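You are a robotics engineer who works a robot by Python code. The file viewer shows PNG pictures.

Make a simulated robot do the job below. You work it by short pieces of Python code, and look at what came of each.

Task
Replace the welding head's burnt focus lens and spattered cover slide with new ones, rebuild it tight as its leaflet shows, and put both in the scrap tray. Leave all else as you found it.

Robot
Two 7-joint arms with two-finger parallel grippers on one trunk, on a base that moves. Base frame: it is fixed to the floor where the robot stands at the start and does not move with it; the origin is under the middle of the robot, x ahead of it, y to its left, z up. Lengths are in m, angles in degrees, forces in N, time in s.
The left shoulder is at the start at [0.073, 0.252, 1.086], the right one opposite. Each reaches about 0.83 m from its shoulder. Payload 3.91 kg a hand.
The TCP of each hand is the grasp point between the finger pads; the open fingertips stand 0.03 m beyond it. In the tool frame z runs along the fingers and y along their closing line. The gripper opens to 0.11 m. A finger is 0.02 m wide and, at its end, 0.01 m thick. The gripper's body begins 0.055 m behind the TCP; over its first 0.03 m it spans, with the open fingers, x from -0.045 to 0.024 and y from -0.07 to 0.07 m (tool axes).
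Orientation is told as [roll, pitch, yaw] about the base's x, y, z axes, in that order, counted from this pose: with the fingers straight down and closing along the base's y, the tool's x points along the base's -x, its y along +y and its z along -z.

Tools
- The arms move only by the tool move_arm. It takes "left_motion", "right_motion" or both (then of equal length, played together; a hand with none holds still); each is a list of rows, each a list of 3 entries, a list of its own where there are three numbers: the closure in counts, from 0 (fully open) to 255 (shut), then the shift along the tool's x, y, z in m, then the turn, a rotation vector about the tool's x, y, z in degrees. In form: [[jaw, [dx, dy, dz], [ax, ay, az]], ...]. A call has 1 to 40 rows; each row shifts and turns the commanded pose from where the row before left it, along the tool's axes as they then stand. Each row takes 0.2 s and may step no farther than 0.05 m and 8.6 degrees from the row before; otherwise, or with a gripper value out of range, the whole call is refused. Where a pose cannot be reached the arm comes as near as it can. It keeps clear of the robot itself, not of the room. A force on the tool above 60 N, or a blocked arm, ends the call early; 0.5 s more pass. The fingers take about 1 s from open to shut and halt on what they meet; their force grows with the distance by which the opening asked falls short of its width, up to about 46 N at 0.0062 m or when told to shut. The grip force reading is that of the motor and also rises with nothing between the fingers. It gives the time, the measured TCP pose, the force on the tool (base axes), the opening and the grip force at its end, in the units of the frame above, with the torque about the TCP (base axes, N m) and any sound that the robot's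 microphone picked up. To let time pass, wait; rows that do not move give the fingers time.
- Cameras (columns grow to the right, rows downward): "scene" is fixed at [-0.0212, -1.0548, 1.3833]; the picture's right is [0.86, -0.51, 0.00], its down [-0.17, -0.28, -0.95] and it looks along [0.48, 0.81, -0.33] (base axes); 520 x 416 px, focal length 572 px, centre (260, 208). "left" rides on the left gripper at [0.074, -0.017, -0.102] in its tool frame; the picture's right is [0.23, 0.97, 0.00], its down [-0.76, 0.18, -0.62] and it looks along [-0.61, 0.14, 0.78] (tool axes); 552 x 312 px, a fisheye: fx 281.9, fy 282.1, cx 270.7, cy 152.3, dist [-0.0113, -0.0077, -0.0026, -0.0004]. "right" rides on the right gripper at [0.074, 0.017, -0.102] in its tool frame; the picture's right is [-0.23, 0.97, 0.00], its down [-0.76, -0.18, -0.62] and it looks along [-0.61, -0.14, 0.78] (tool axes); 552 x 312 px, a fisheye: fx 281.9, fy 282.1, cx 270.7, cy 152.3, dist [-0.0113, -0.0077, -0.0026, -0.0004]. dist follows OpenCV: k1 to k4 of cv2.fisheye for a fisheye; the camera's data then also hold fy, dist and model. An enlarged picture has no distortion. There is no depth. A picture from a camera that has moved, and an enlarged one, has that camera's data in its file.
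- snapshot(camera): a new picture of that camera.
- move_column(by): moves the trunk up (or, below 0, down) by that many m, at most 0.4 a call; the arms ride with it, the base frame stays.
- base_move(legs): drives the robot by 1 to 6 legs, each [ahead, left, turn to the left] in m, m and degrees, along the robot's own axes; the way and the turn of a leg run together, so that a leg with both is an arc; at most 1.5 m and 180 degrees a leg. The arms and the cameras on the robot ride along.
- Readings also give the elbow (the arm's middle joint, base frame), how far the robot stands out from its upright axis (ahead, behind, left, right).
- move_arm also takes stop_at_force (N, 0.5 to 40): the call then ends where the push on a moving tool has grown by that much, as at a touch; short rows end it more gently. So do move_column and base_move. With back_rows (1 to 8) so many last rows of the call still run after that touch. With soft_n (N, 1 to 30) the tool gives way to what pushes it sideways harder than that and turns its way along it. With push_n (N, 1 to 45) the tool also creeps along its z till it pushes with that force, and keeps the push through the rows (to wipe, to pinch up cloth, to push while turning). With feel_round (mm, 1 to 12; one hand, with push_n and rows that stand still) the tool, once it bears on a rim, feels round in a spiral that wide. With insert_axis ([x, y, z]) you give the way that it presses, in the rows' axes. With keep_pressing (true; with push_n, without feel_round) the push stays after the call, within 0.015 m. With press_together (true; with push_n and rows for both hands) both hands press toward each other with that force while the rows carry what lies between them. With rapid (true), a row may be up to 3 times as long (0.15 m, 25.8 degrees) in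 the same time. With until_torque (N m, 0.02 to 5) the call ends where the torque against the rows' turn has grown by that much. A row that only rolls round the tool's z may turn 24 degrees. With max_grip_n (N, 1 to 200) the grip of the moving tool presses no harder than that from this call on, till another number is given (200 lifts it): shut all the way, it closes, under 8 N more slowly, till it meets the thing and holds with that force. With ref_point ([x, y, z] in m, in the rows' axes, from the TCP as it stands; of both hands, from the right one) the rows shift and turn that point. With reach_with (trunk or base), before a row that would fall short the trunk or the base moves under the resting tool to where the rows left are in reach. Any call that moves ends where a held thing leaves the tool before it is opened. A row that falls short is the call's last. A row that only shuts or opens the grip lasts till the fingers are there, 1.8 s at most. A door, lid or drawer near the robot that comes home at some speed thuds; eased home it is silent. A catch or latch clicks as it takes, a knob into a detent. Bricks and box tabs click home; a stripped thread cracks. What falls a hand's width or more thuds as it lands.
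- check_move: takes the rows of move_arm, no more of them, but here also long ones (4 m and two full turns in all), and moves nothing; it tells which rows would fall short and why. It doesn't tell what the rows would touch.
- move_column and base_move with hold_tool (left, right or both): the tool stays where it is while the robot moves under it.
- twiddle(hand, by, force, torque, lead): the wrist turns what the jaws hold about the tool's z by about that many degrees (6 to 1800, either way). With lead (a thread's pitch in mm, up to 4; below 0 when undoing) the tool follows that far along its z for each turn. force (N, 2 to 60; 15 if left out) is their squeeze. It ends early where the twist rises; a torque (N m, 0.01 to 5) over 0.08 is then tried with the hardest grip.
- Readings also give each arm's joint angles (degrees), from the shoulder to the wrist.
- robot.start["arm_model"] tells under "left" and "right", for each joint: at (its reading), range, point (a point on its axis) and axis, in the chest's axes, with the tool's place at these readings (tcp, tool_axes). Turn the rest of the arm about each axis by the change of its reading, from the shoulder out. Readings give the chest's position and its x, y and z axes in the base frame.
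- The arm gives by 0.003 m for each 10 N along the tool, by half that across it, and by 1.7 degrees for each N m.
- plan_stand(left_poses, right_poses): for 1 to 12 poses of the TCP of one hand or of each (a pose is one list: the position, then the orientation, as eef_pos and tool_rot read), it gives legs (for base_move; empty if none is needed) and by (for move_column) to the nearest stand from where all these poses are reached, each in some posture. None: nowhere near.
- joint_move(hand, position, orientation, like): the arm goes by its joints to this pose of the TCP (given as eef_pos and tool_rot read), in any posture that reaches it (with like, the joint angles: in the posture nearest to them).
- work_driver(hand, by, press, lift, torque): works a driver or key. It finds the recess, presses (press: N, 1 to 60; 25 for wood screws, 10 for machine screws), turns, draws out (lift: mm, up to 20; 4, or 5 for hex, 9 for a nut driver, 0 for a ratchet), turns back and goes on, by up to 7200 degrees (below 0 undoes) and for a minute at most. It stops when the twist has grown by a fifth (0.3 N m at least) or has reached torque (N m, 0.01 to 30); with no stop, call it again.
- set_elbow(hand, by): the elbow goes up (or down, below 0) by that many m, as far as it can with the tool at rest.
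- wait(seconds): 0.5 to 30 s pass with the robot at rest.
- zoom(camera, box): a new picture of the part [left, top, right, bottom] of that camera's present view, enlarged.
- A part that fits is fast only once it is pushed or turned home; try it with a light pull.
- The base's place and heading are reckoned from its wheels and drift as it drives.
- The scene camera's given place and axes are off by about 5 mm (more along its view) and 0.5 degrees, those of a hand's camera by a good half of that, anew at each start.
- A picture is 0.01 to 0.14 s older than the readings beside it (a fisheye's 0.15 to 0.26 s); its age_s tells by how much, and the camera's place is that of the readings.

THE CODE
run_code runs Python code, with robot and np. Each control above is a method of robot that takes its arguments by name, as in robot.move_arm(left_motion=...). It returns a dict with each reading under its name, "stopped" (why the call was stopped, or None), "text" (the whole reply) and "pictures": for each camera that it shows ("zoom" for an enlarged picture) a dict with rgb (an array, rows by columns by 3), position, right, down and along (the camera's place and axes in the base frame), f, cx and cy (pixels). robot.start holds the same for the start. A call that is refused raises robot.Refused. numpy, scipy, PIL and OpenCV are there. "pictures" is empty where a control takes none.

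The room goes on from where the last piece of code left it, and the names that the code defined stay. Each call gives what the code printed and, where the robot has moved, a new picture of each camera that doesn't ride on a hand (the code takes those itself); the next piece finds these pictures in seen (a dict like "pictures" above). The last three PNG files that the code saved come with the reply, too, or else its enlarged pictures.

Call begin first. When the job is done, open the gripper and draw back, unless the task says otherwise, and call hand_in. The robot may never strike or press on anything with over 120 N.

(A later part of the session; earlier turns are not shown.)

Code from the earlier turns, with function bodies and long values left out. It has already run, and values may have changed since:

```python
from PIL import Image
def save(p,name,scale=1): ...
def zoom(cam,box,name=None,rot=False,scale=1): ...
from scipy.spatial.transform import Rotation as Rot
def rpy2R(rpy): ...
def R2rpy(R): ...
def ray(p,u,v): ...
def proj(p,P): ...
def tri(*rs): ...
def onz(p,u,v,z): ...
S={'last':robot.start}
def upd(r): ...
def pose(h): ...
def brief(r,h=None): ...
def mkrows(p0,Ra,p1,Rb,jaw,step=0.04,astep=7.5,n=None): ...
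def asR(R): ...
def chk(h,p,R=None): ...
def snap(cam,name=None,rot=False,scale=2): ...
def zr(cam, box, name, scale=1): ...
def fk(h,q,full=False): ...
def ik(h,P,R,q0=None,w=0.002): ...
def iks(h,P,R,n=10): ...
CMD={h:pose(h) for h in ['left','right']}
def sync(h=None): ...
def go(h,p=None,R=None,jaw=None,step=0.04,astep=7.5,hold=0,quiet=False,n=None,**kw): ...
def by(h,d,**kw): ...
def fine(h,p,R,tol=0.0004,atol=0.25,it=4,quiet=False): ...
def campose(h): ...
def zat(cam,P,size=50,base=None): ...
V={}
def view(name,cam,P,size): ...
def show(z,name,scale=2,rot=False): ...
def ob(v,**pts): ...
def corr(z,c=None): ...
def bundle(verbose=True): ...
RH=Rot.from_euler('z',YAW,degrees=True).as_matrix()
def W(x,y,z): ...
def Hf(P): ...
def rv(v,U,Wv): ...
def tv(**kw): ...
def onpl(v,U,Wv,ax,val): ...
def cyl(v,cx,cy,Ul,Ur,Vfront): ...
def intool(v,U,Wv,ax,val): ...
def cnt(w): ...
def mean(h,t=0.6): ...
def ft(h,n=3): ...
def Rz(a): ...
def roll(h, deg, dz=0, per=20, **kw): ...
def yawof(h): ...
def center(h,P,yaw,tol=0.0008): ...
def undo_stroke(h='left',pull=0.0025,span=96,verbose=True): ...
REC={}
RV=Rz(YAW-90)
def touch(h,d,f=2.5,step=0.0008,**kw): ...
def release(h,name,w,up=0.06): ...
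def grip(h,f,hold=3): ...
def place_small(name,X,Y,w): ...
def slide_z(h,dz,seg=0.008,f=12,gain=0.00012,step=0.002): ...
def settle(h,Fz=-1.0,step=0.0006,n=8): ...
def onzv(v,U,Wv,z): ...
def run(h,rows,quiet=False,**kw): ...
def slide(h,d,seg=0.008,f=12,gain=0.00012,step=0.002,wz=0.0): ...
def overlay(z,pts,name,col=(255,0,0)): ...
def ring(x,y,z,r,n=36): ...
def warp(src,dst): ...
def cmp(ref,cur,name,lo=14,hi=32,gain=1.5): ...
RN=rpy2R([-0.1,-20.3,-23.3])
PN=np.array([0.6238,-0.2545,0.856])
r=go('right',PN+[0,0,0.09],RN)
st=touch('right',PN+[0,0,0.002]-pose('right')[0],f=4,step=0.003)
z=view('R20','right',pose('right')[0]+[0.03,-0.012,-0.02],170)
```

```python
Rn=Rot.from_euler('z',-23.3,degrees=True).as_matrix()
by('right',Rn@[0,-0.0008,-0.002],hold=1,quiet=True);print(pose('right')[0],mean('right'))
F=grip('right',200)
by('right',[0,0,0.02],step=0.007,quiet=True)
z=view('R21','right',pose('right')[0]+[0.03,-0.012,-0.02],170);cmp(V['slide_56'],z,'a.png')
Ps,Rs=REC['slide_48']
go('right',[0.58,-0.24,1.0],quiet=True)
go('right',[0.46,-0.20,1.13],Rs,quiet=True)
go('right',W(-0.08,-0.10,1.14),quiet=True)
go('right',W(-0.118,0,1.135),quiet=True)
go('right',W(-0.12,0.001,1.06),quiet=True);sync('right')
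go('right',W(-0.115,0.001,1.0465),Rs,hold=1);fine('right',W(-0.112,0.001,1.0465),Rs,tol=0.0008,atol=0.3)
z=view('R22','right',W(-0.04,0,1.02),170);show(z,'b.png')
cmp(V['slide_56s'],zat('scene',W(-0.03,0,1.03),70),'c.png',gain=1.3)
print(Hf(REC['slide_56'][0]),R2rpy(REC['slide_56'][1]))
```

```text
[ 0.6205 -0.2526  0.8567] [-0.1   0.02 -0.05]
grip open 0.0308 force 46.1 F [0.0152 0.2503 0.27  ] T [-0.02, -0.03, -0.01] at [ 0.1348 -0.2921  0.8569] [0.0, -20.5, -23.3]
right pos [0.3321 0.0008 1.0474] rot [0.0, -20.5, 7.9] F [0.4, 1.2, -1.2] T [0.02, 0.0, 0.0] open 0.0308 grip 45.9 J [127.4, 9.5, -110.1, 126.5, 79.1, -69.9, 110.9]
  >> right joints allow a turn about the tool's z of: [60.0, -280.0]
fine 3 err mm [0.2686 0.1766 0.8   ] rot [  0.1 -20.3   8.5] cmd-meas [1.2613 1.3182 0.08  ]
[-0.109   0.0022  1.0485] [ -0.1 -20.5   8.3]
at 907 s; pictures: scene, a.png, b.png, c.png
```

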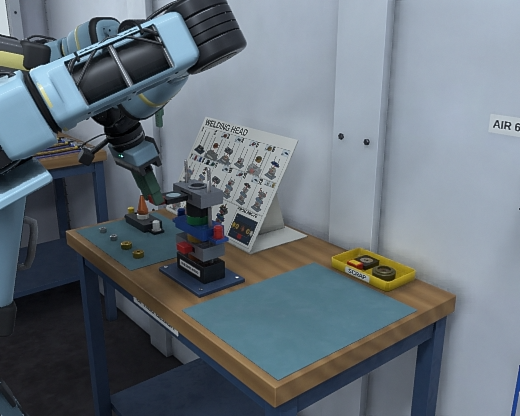

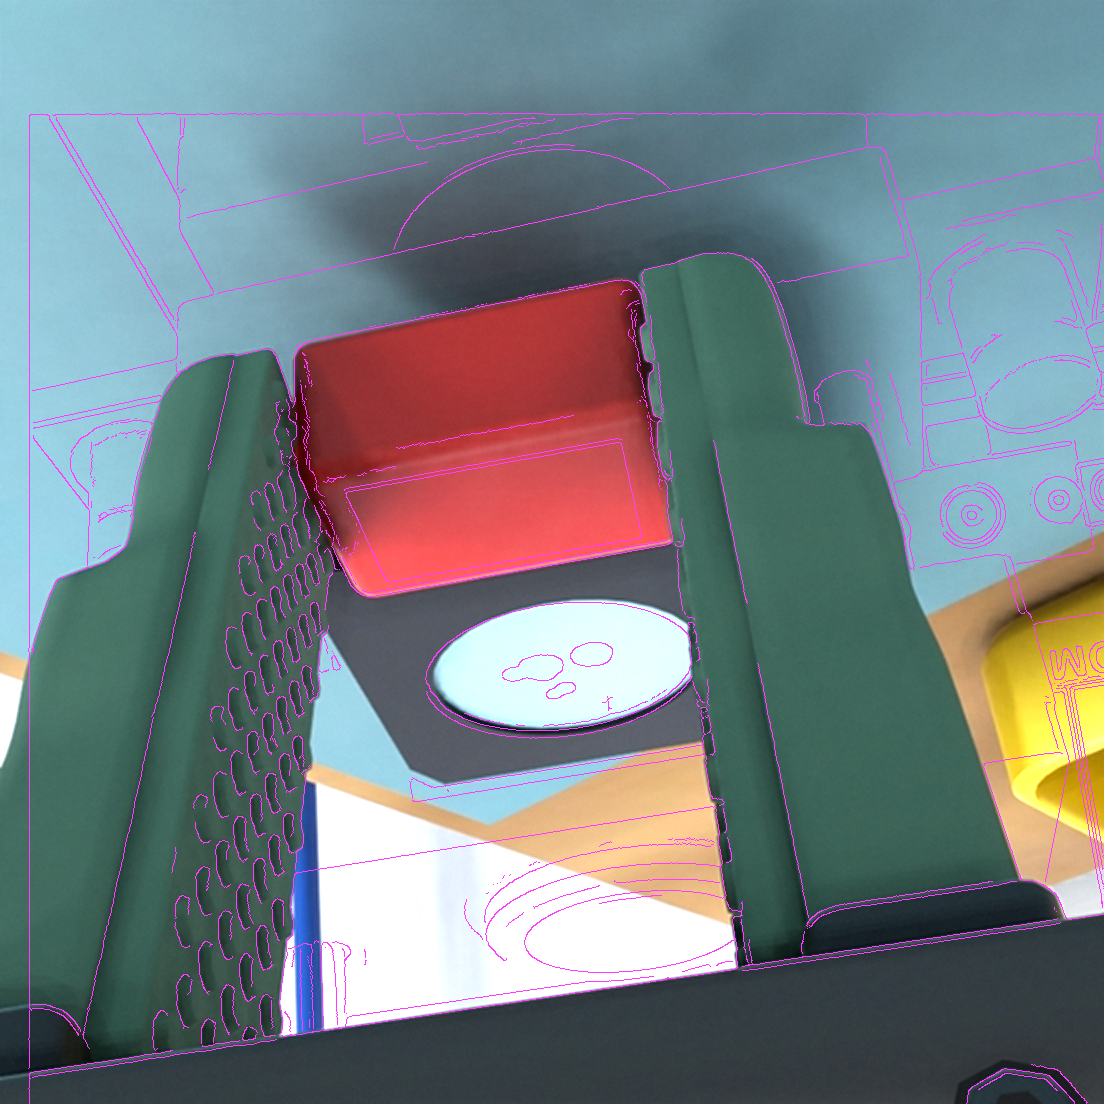

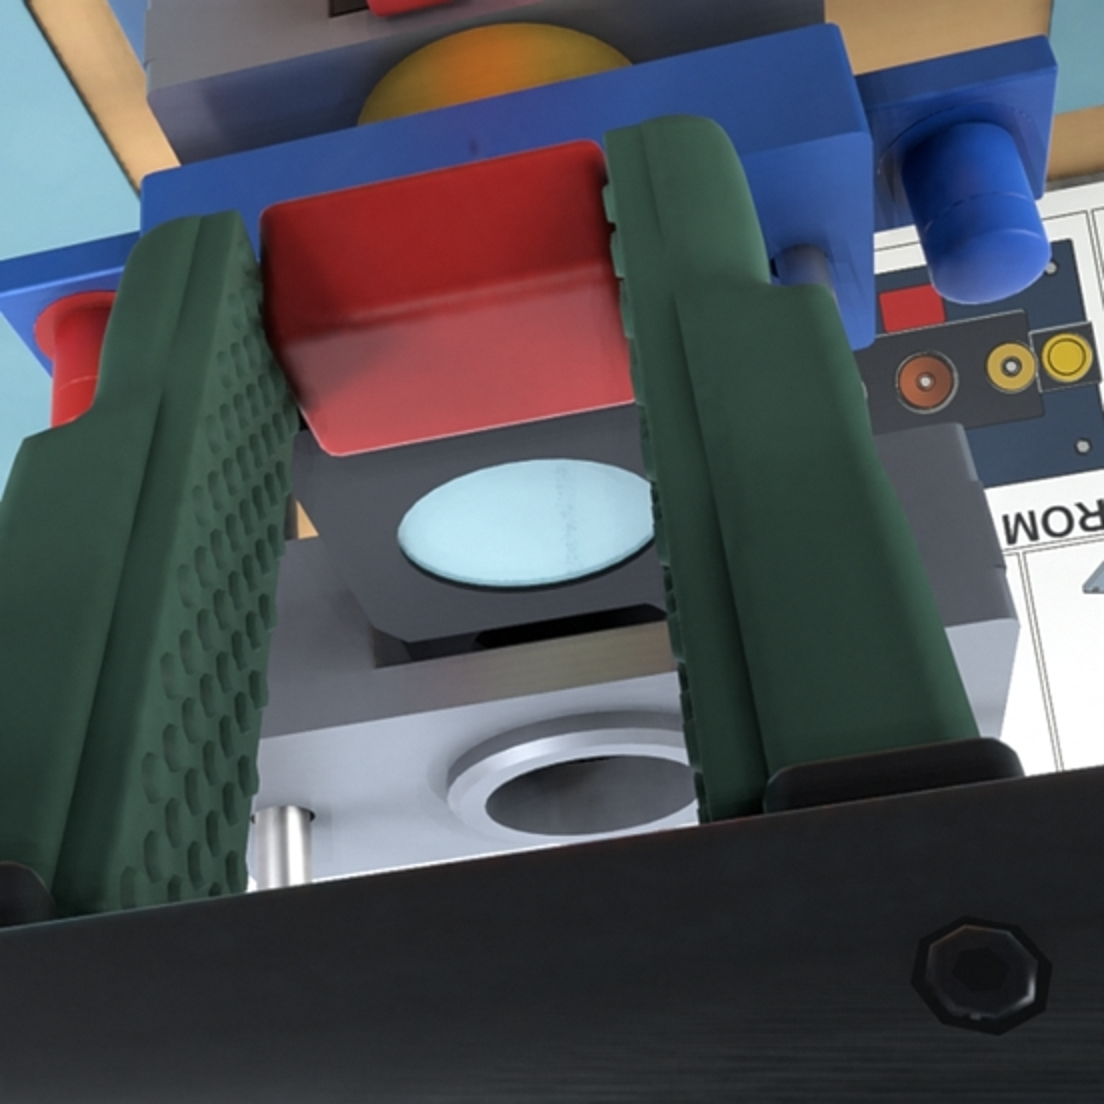

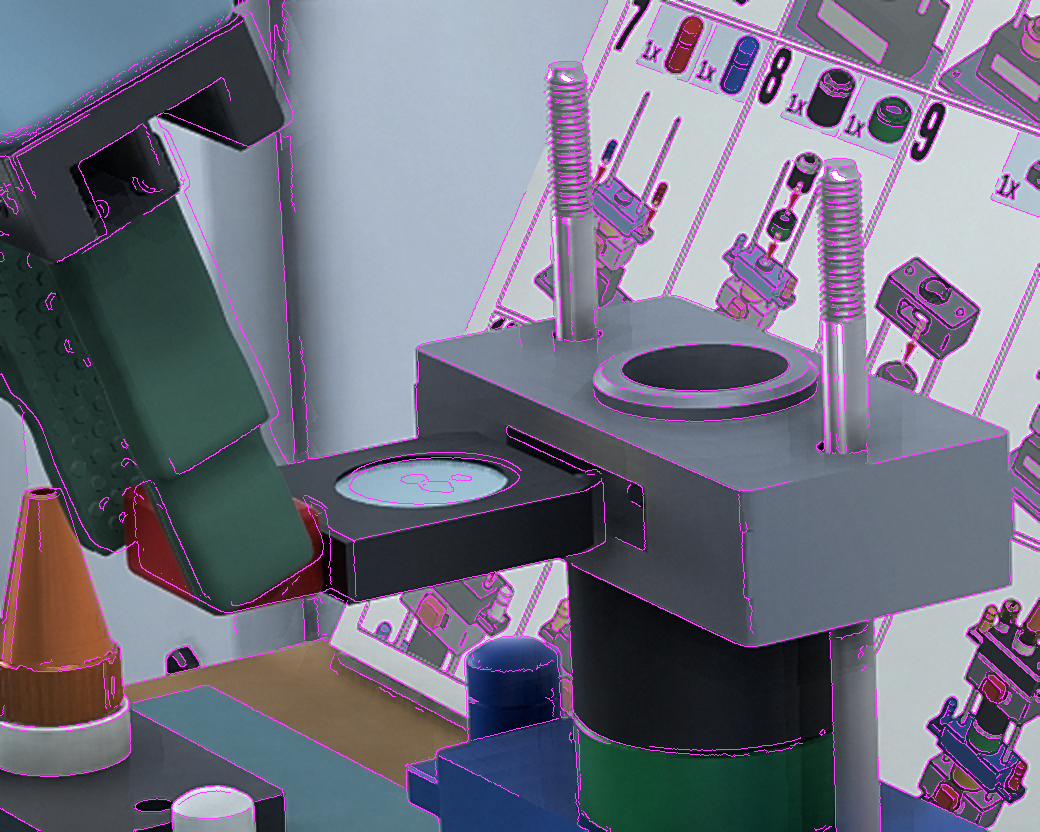

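```python
by('right',RH@[0.003,0,-0.0008],hold=1,quiet=True);print(Hf(pose('right')[0]),R2rpy(pose('right')[1]))
z=view('R22','right',W(-0.04,0,1.02),170);cmp(V['slide_48'],z,'b.png')
zs=zat('scene',W(-0.03,0,1.03),70);cmp(V['slide_48s'],zs,'c.png',gain=1.3)
Image.fromarray(np.clip(zs['rgb'][190:320,140:350]*1.8,0,255).astype(np.uint8)).resize((1050,650),Image.BICUBIC).save('a.png')
```

```text
[-0.1082  0.0006  1.0468] [  0.1 -20.3   8.5]
at 908 s; pictures: scene, b.png, c.png, a.png
```

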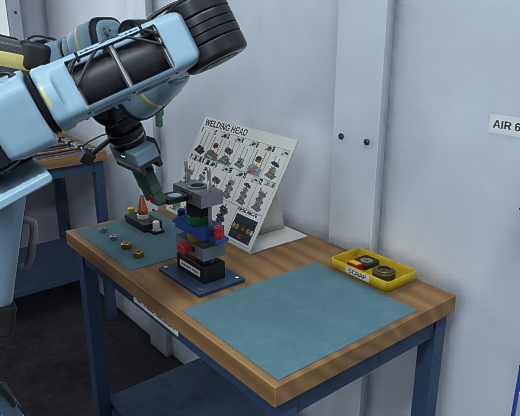

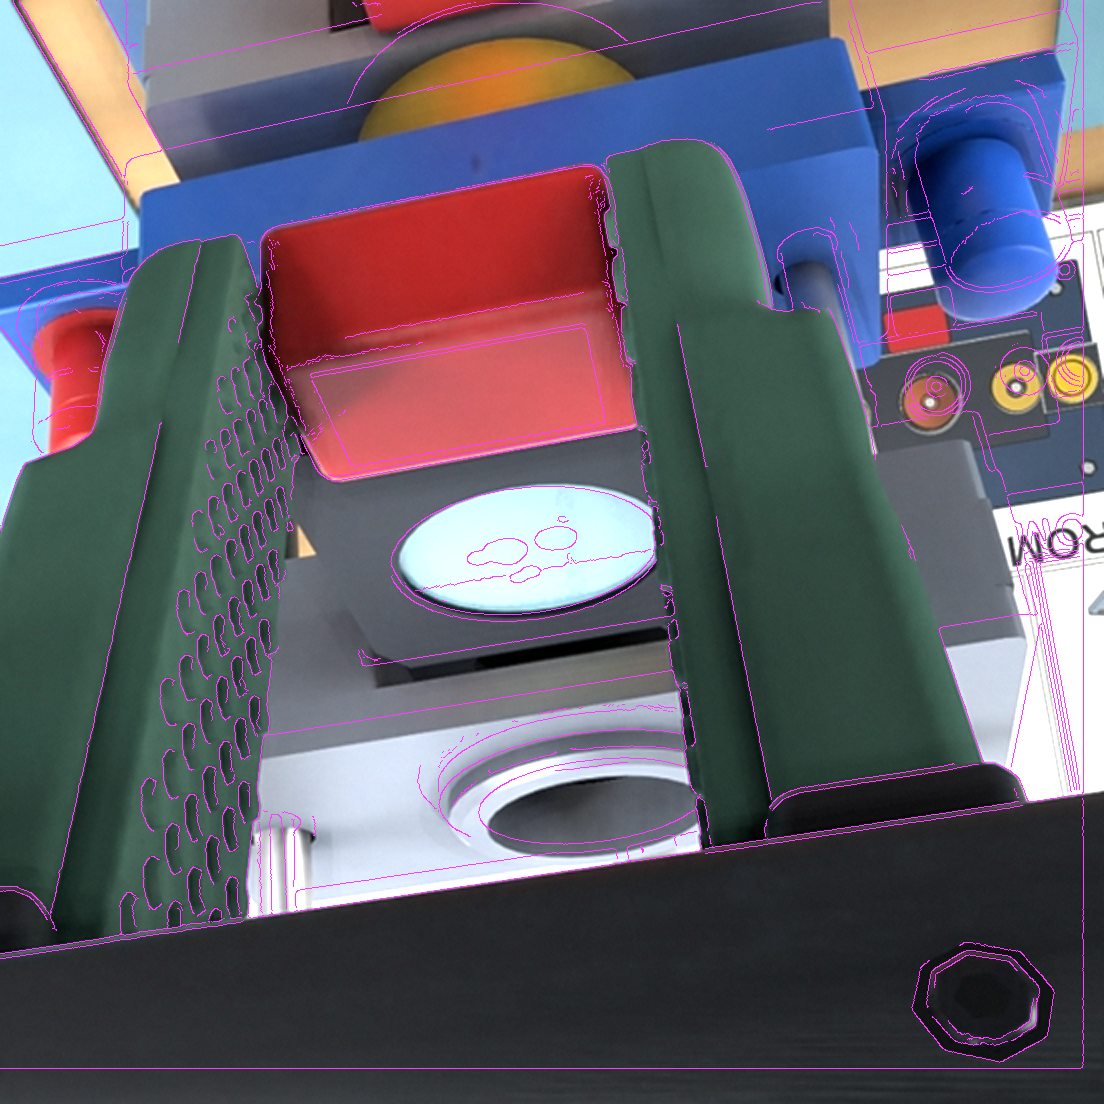

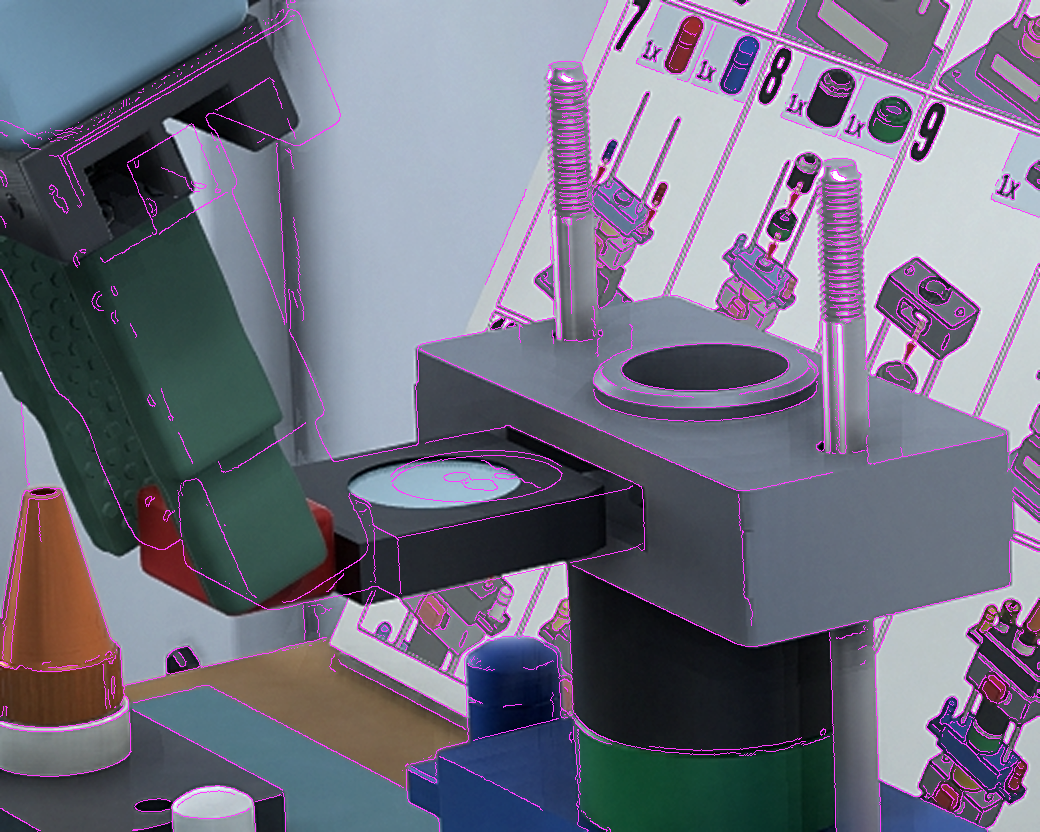

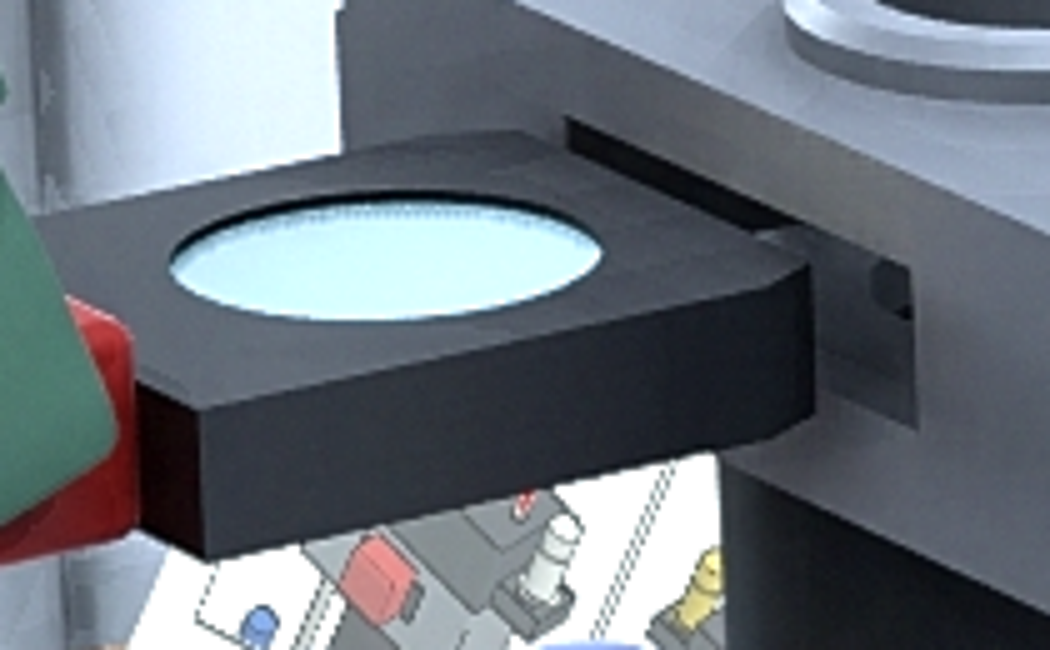

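```python
by('right',RH@[0,-0.0003,-0.0008],hold=1,quiet=True);print(Hf(pose('right')[0]))
st=slide('right',RH@[0.012,0,0],f=3,seg=0.006,step=0.0007,wz=0.3)
zs=zat('scene',W(-0.03,0,1.03),70)
Image.fromarray(np.clip(zs['rgb'][190:320,140:350]*1.8,0,255).astype(np.uint8)).resize((1050,650),Image.BICUBIC).save('a.png')
```

```text
[-0.1092  0.001   1.0461]
[-0.1022 -0.0007  1.0471] [0.1, -20.3, 8.5] F [-0.1 -0.3 -0.7] T [0.01, -0.01, 0.03] 0.0308  
[-0.0981  0.0001  1.0468] [0.0, -20.2, 8.4] F [-1.9 -0.8 -1.7] T [-0.07, 0.13, -0.04] 0.0308
at 914 s; pictures: scene, a.png
```

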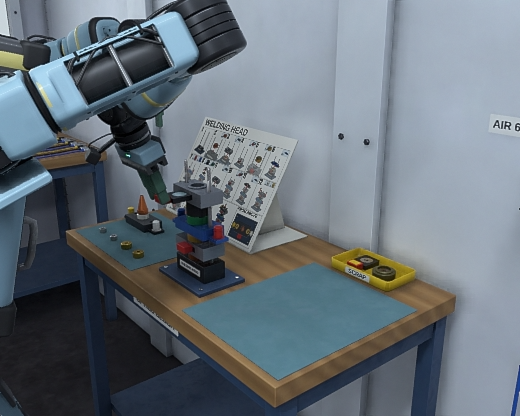

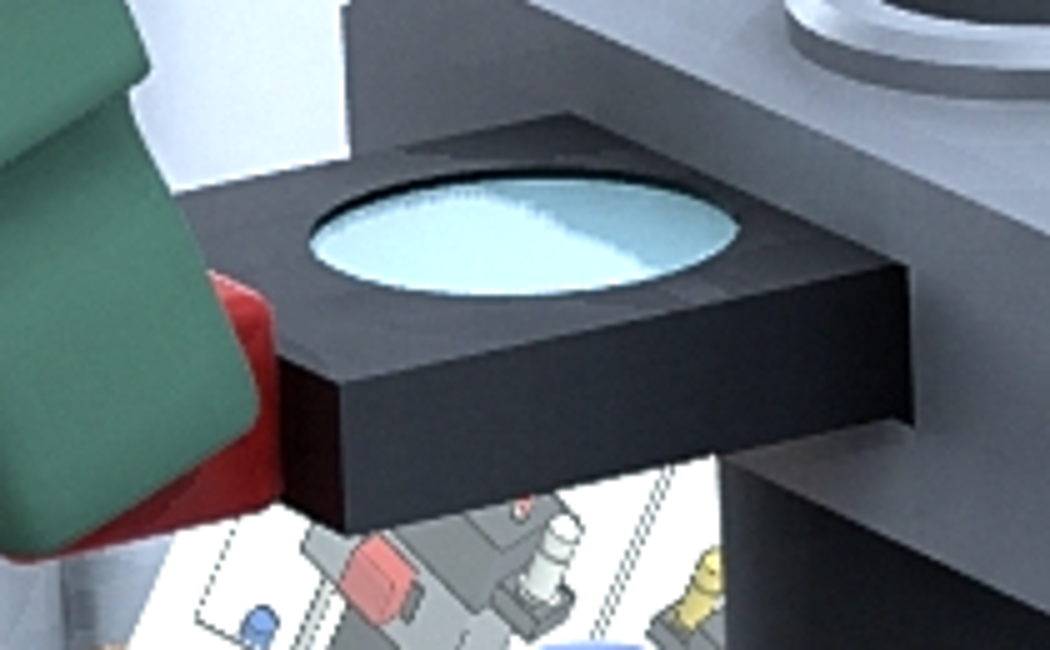

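```python
by('right',RH@[0,0,-0.0008],hold=1,quiet=True)
st=slide('right',RH@[0.038,0,0],f=7,seg=0.0065,step=0.0012,wz=0.3,gain=0.0002)
if st is None: st=slide('right',RH@[0.010,0,0],f=9,seg=0.0026,step=0.0007,wz=0.3)
z=view('R23','right',W(-0.03,0,1.025),170);cmp(V['slide_in'],z,'b.png')
show(zat('scene',W(-0.03,0,1.03),70),'a.png')
```

```text
[-0.0911  0.0001  1.0449] [0.0, -20.4, 8.3] F [-0.4 -0.1  1.1] T [-0.05, -0.05, -0.04] 0.0308  
[-0.0846  0.0008  1.046 ] [-0.1, -20.7, 8.4] F [-1.2 -1.5  2.4] T [-0.06, -0.16, -0.14] 0.0308  
[-0.0797  0.0001  1.0457] [-0.2, -20.7, 8.4] F [-1.5 -1.6  2.4] T [-0.09, -0.14, -0.11] 0.0308  
[-0.0734  0.0001  1.046 ] [0.0, -20.6, 8.2] F [-0.3 -1.6  2.3] T [-0.07, -0.14, -0.12] 0.0308  
[-0.0662 -0.0012  1.0453] [0.0, -20.4, 8.4] F [-0.4 -0.6 -0.1] T [-0.04, 0.0, -0.05] 0.0308  
[-0.0597 -0.0004  1.0459] [0.0, -20.4, 8.4] F [-0.4 -0.9  0.2] T [-0.09, -0.01, -0.06] 0.0308  
[-0.0567 -0.001   1.0474] [0.0, -20.3, 8.3] F [-0.6 -1.8 -0.7] T [-0.09, 0.0, -0.13] 0.0308  
[-0.0553  0.      1.0464] [0.1, -20.2, 8.5] F [-0.2 -0.1 -0.6] T [-0.01, 0.0, 0.02] 0.0308  
[-0.052  -0.      1.0455] [0.1, -20.2, 8.5] F [-2.2 -0.5 -0.5] T [-0.02, 0.06, 0.02] 0.0308  
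[-0.0518 -0.0001  1.0454] [0.2, -20.1, 8.6] F [-7.6  0.1  1.3] T [-0.05, 0.11, 0.03] 0.0308
at 935 s; pictures: scene, b.png, a.png
```

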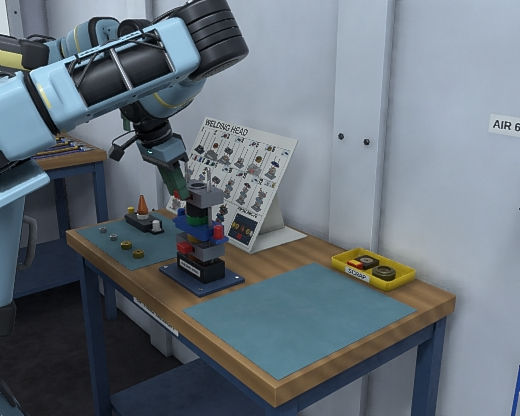

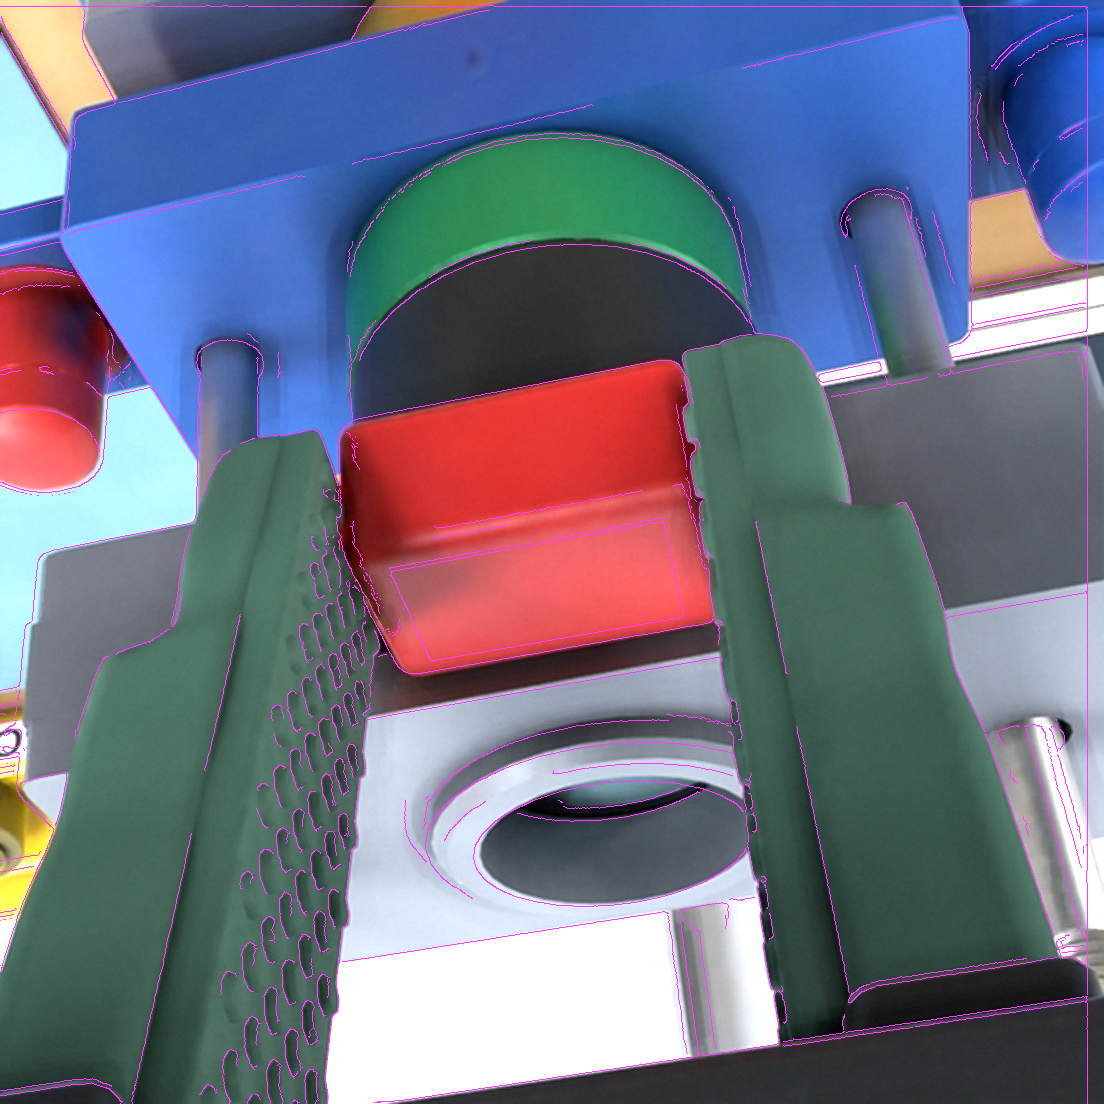

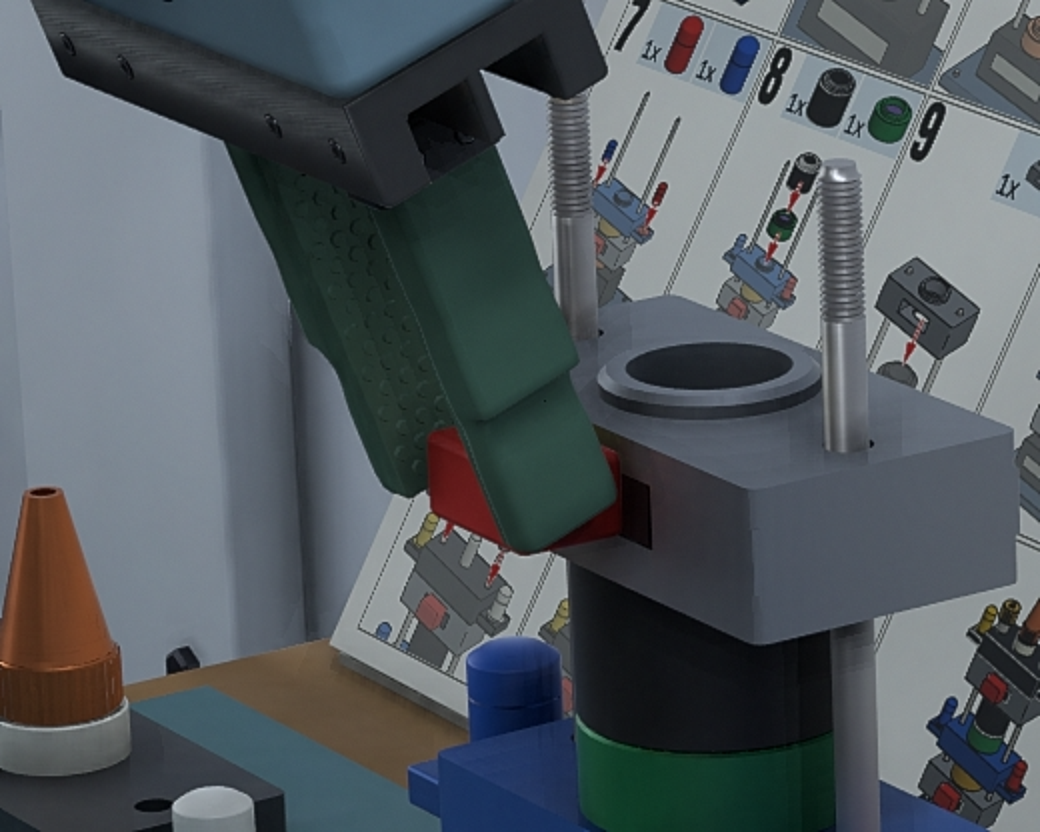

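```python
go('right',jaw=cnt(0.046),hold=3)
by('right',RH@[-0.012,0,0.03],step=0.008,quiet=True)
go('right',W(-0.08,0,1.13),quiet=True)
show(zat('scene',W(-0.03,0,1.03),70),'a.png')
go('right',W(-0.07,-0.10,1.14),quiet=True)
go('right',[0.46,-0.22,1.10],quiet=True)
go('right',[0.44,-0.38,0.97],rpy2R([0,-25,15]),quiet=True)
go('right',[0.28,-0.44,0.92],rpy2R([0,-22,20]),quiet=True)
if S['last']['right_elbow'][2]>1.22: r=upd(robot.set_elbow(hand='right',by=1.18-S['last']['right_elbow'][2])); sync('right')
Pp,Rp=REC['plate']
go('left',Pp+[0,0,0.2],Rp,jaw=cnt(0.075),quiet=True)
go('left',Pp+[0,0,0.10],Rp,quiet=True);sync('left')
go('left',Pp+[0,0,0.04],Rp,hold=1,quiet=True);fine('left',Pp+[0,0,0.035],Rp,tol=0.001,atol=0.3)
st=touch('left',Pp+[0,0,0.001]-pose('left')[0],f=4,step=0.003);print(Hf(Pp))
z=view('L8','left',pose('left')[0]-[0,0,0.025],200);cmp(V['plate_40'],z,'b.png')
```

```text
right pos [0.3948 0.0102 1.0455] rot [0.1, -20.0, 8.7] F [-0.1, -0.1, 0.5] T [0.0, 0.03, 0.0] open 0.0459 grip 0.1 J [125.3, 10.2, -111.8, 115.0, 81.3, -67.0, 98.0]
  >> right joints allow a turn about the tool's z of: [90.0, -270.0]
fine 3 err mm [-0.3  0.1 -0.2] rot [  0.2   0.  -82. ] cmd-meas [-0.74 -0.9   2.64]
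NO touch [0.0498 0.3726 0.8627] F [0.0, -0.2, -0.4] open 0.0748 [] 
[0.0507 0.3712 0.8617]
at 955 s; pictures: scene, a.png, b.png
```

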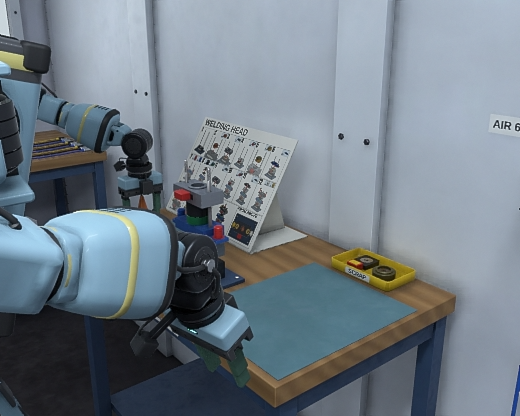

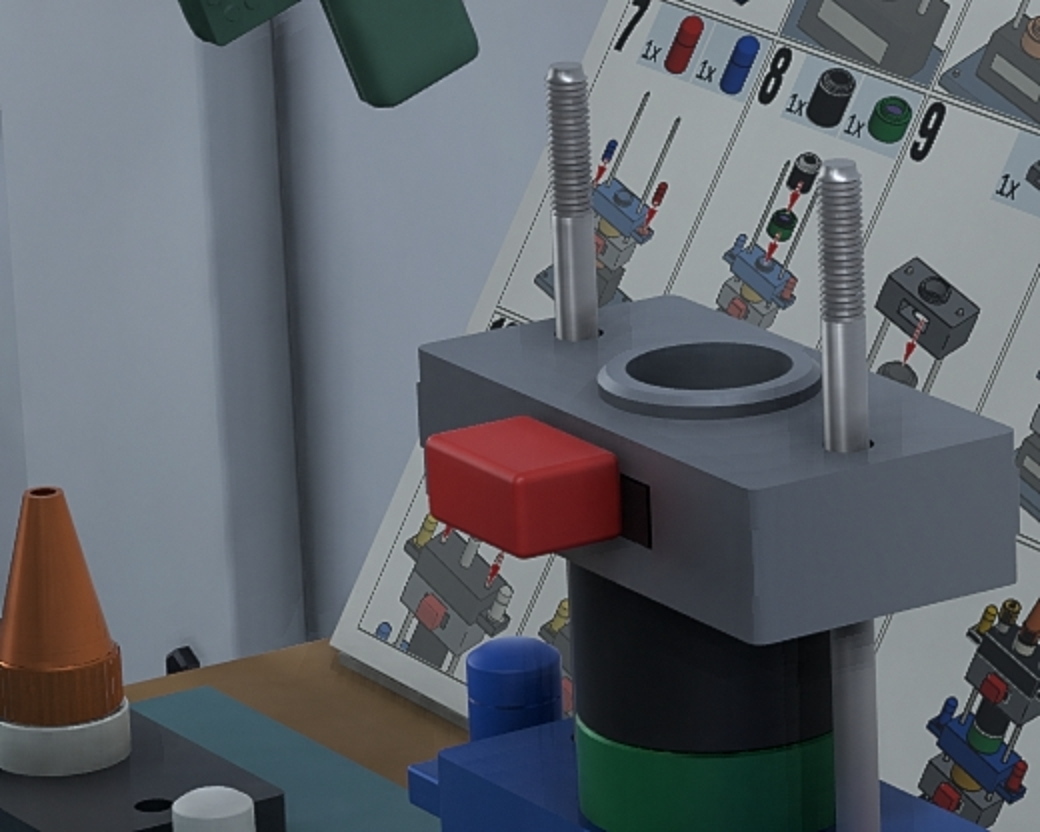

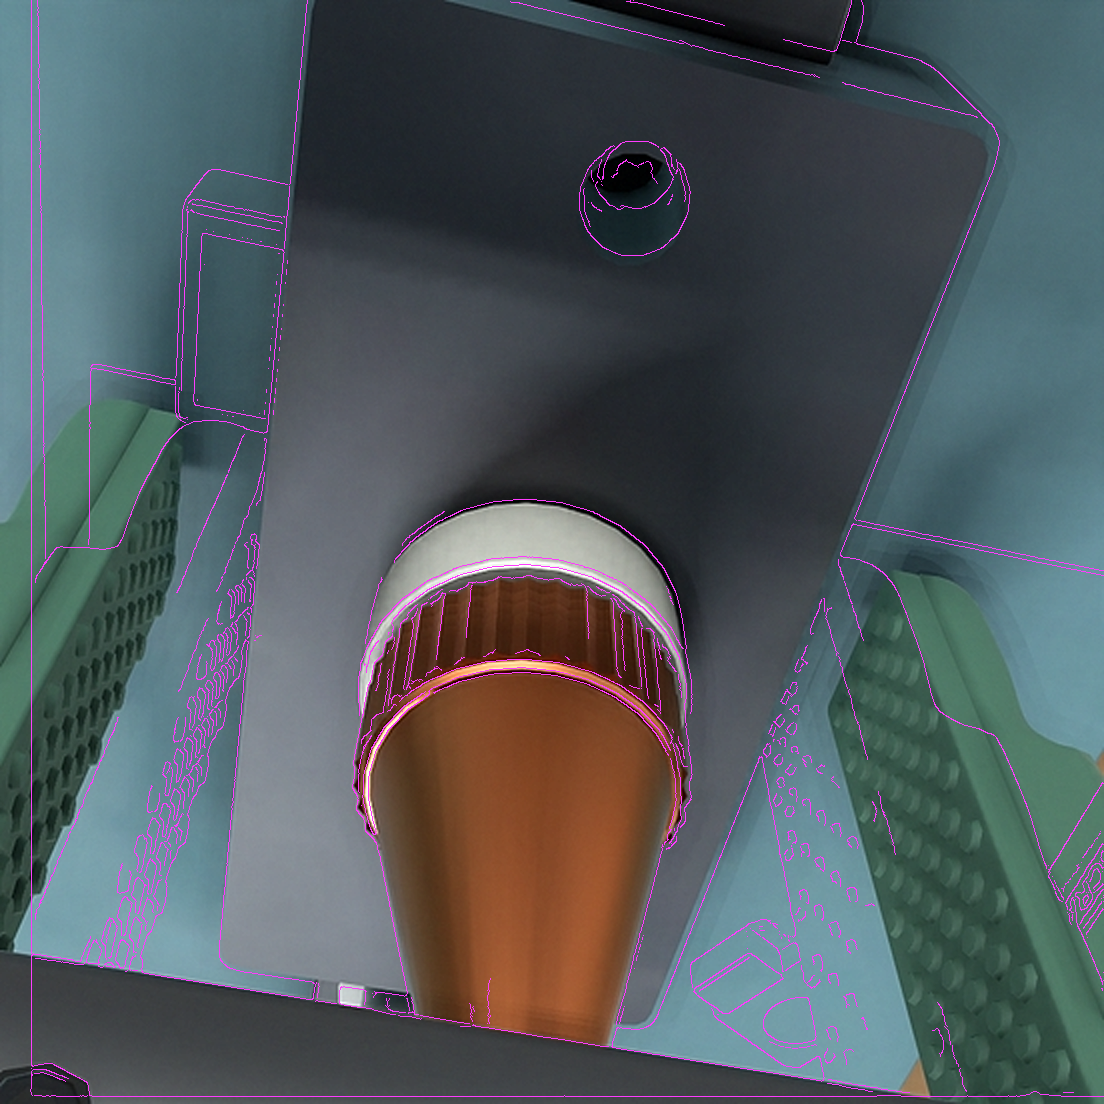

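```python
by('left',RH@[0,-0.0012,-0.0008],hold=1,quiet=True)
F=grip('left',200)
by('left',[0,0,0.03],step=0.008,quiet=True)
Pb,Rb=REC['plate_40']
go('left',W(0.05,0.37,1.165),Rb,step=0.025,quiet=True)
go('left',W(0.001,0.0,1.165),Rb,step=0.025,quiet=True);sync('left')
go('left',W(0.001,0,1.132),Rb,step=0.015,hold=1);fine('left',W(0.001,0.0003,1.128),Rb,tol=0.0008,atol=0.3)
z=view('L9','left',pose('left')[0]-[0,0,0.025],200);cmp(V['plate_40'],z,'a.png')
cmp(V['plate_56s'],zat('scene',W(0,0.0,1.08),90),'b.png',gain=1.2)
```

```text
grip open 0.0555 force 45.5 F [ 0.1829 -0.3491  0.18  ] T [0.09, -0.07, 0.01] at [0.0498 0.3706 0.8612] [0.2, 0.0, -82.0]
left pos [0.4439 0.0162 1.1325] rot [0.2, 0.1, -82.4] F [0.3, 0.4, -4.9] T [0.0, -0.02, -0.01] open 0.0555 grip 45.3 J [111.5, 14.8, -84.3, 92.2, 97.5, -97.4, -4.2]
  >> left joints allow a turn about the tool's z of: [160.0, -180.0]
fine 3 err mm [-0.3159  0.5455 -0.2   ] rot [  0.1   0.1 -82.4] cmd-meas [3.4361 0.6483 0.04  ]
at 968 s; pictures: scene, a.png, b.png
```

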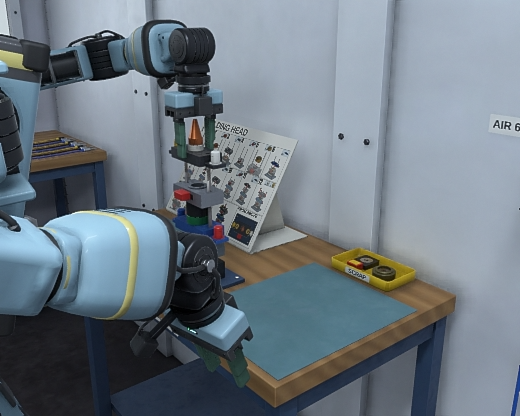

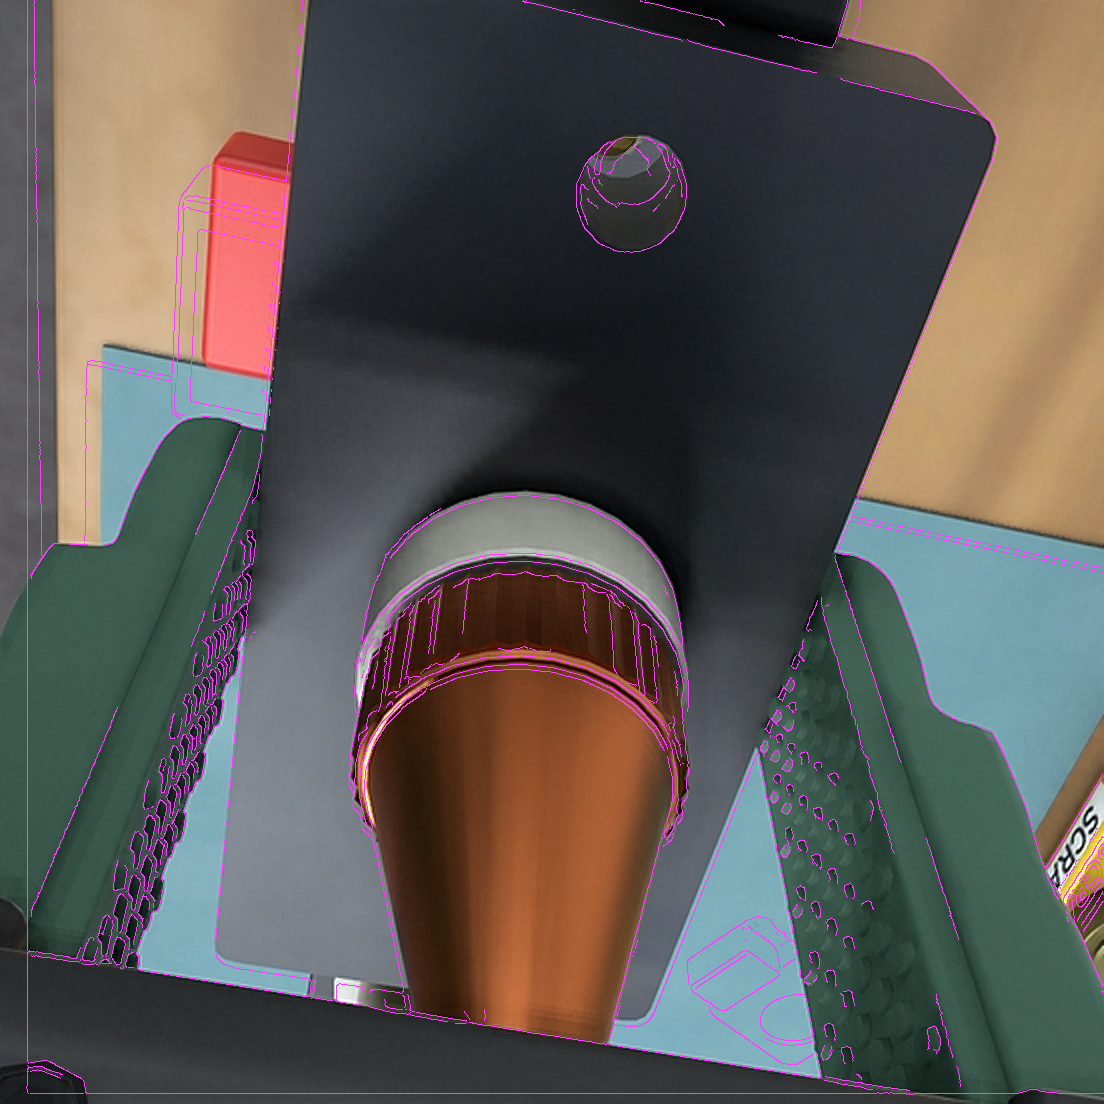

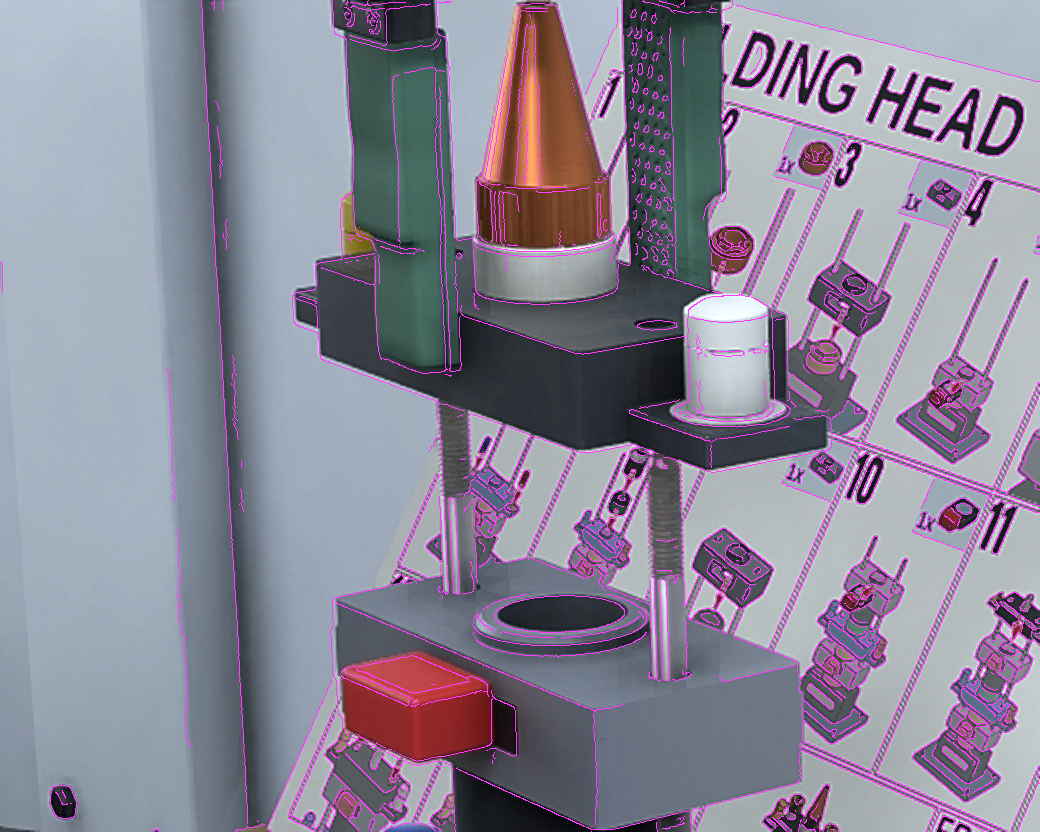

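```python
go('left',CMD['left'][0]+RH@[0.0003,0,0],Rot.from_euler('z',0.3,degrees=True).as_matrix()@CMD['left'][1],quiet=True)
st=slide('left',[0,0,-0.018],f=6,seg=0.006,step=0.001,wz=5.5)
if st is None: st=slide('left',[0,0,-0.032],f=7,seg=0.008,step=0.002,wz=5.5)
if st is None: st=slide('left',[0,0,-0.0115],f=9,seg=0.003,step=0.0007,wz=5.5)
cmp(V['S1'],zoom('scene',[155,140,245,225]),'b.png',gain=1.2)
```

```text
[0.0012 0.0008 1.1208] [0.1, 0.1, -82.0] F [-0.3  0.1 -5.3] T [0.02, 0.0, 0.03] 0.0555  
[0.0019 0.0004 1.1149] [0.0, 0.0, -82.0] F [-0.6 -2.3 -5.3] T [-0.12, -0.01, 0.02] 0.0555  
[0.0008 0.0008 1.1077] [0.1, 0.1, -81.9] F [ 0.  -0.1 -5.6] T [0.04, -0.01, 0.0] 0.0555  
[ 0.0007 -0.0002  1.1013] [0.1, 0.1, -82.0] F [ 0.3  0.2 -5.3] T [-0.02, -0.01, -0.01] 0.0555  
[ 0.0023 -0.0005  1.093 ] [0.1, 0.1, -82.0] F [-0.  -0.2 -5.5] T [-0.02, -0.04, 0.02] 0.0555  
[0.0017 0.0001 1.0849] [0.1, 0.1, -81.9] F [-0.1 -0.3 -5.2] T [0.02, -0.02, -0.01] 0.0555  
[0.0012 0.001  1.0754] [0.1, 0.1, -82.0] F [-0.1 -0.1 -5.5] T [-0.01, 0.0, 0.03] 0.0555  
[0.0007 0.0007 1.0733] [0.1, 0.1, -81.9] F [-0.  -0.3 -5.7] T [-0.01, -0.02, 0.04] 0.0555  
[-0.0002  0.0006  1.0716] [0.2, 0.0, -81.9] F [ 0.9 -1.7 -4.6] T [-0.04, -0.08, 0.02] 0.0555  
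[0.0001 0.0012 1.0701] [0.1, 0.1, -82.0] F [-0.5 -0.  -0. ] T [-0.04, 0.0, 0.03] 0.0555  
[-0.0001  0.0014  1.0701] [0.2, 0.0, -81.9] F [ 1.6 -0.7  7. ] T [0.04, 0.0, -0.04] 0.0555
at 991 s; pictures: scene, b.png
```

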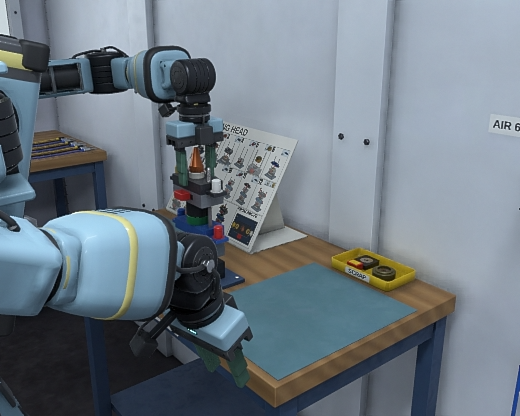

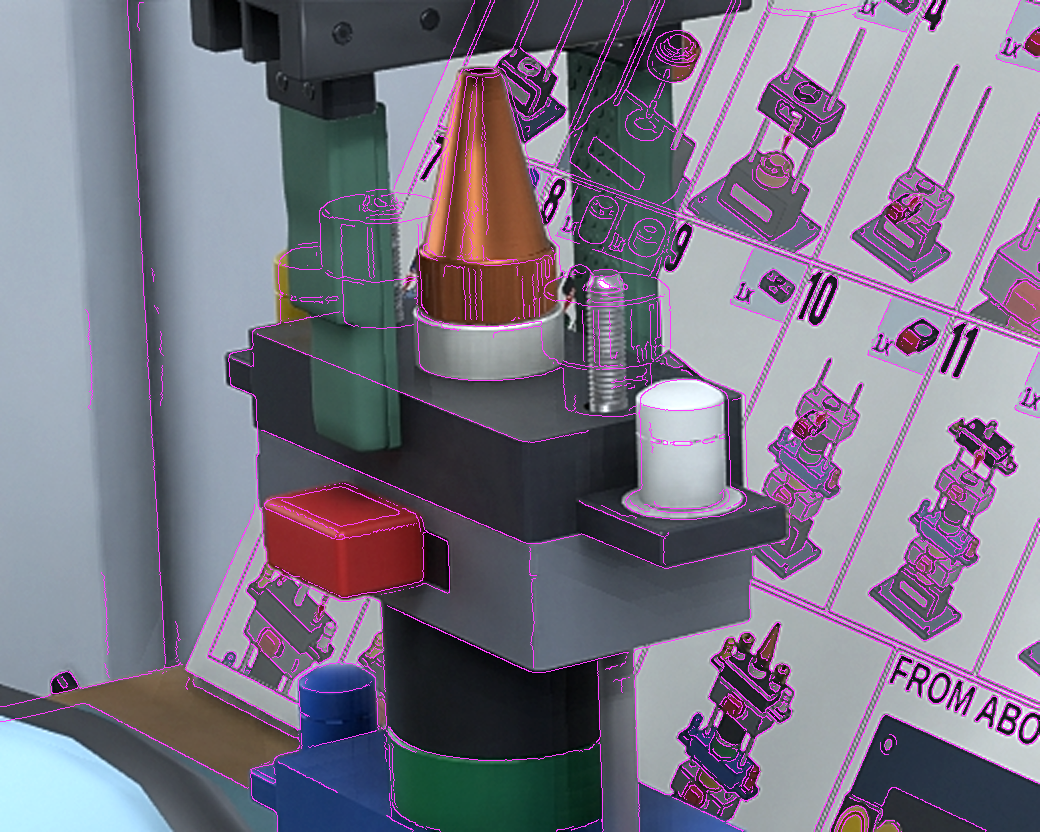

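```python
by('left',RH@[0.0005,-0.0006,0.002],hold=1,quiet=True)
release('left','plate_back',0.075,up=0.10)
def pick_small(name,w,zg,f=20):
    P,R=REC[name];P=np.r_[P[:2],zg]
    go('left',W(-0.05,0.20,1.17),RV,jaw=cnt(w),quiet=True)
    go('left',P+[0,0,0.06],RV,quiet=True);sync('left')
    go('left',P+[0,0,0.028],RV,hold=1,quiet=True);fine('left',P+[0,0,0.025],RV,tol=0.001,atol=0.4,it=3)
    touch('left',P-pose('left')[0],f=4,step=0.003)
    e=P-pose('left')[0]
    if np.linalg.norm(e)>0.0012: by('left',0.8*e,hold=1,quiet=True)
    grip('left',f)
    by('left',[0,0,0.03],step=0.01,quiet=True)
    go('left',W(-0.05,0.20,1.17),RV,quiet=True)
def over_rod(X,Y,z):
    go('left',W(X,Y,1.17),RV,quiet=True);sync('left')
    go('left',W(X,Y,z+0.004),RV,step=0.015,hold=1,quiet=True);fine('left',W(X,Y,z),RV,tol=0.0008,atol=0.3,it=3)
pick_small('slvR',0.032,0.855)
over_rod(0.0018,-0.0447,1.135)
z=view('L10','left',pose('left')[0]-[0,0,0.04],110);show(z,'a.png')
show(zat('scene',W(0,-0.02,1.09),70),'b.png')
```

```text
fine 2 err mm [-0.3  0.9 -0.3] rot [  0.    0.2 -82. ] cmd-meas [-1.14 -1.46  1.7 ]
NO touch [-0.064   0.3206  0.8554] F [0.1, 0.8, 0.5] open 0.032 [] 
grip open 0.0168 force 17.3 F [-0.0197 -0.0679  0.47  ] T [0.01, 0.02, 0.0] at [-0.0621  0.3202  0.8547] [-0.1, 0.2, -81.9]
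fine 2 err mm [-0.6097  0.39   -0.7   ] rot [  0.2   0.1 -81.9] cmd-meas [-2.967   2.2739 -0.34  ]
at 1015 s; pictures: scene, a.png, b.png
```

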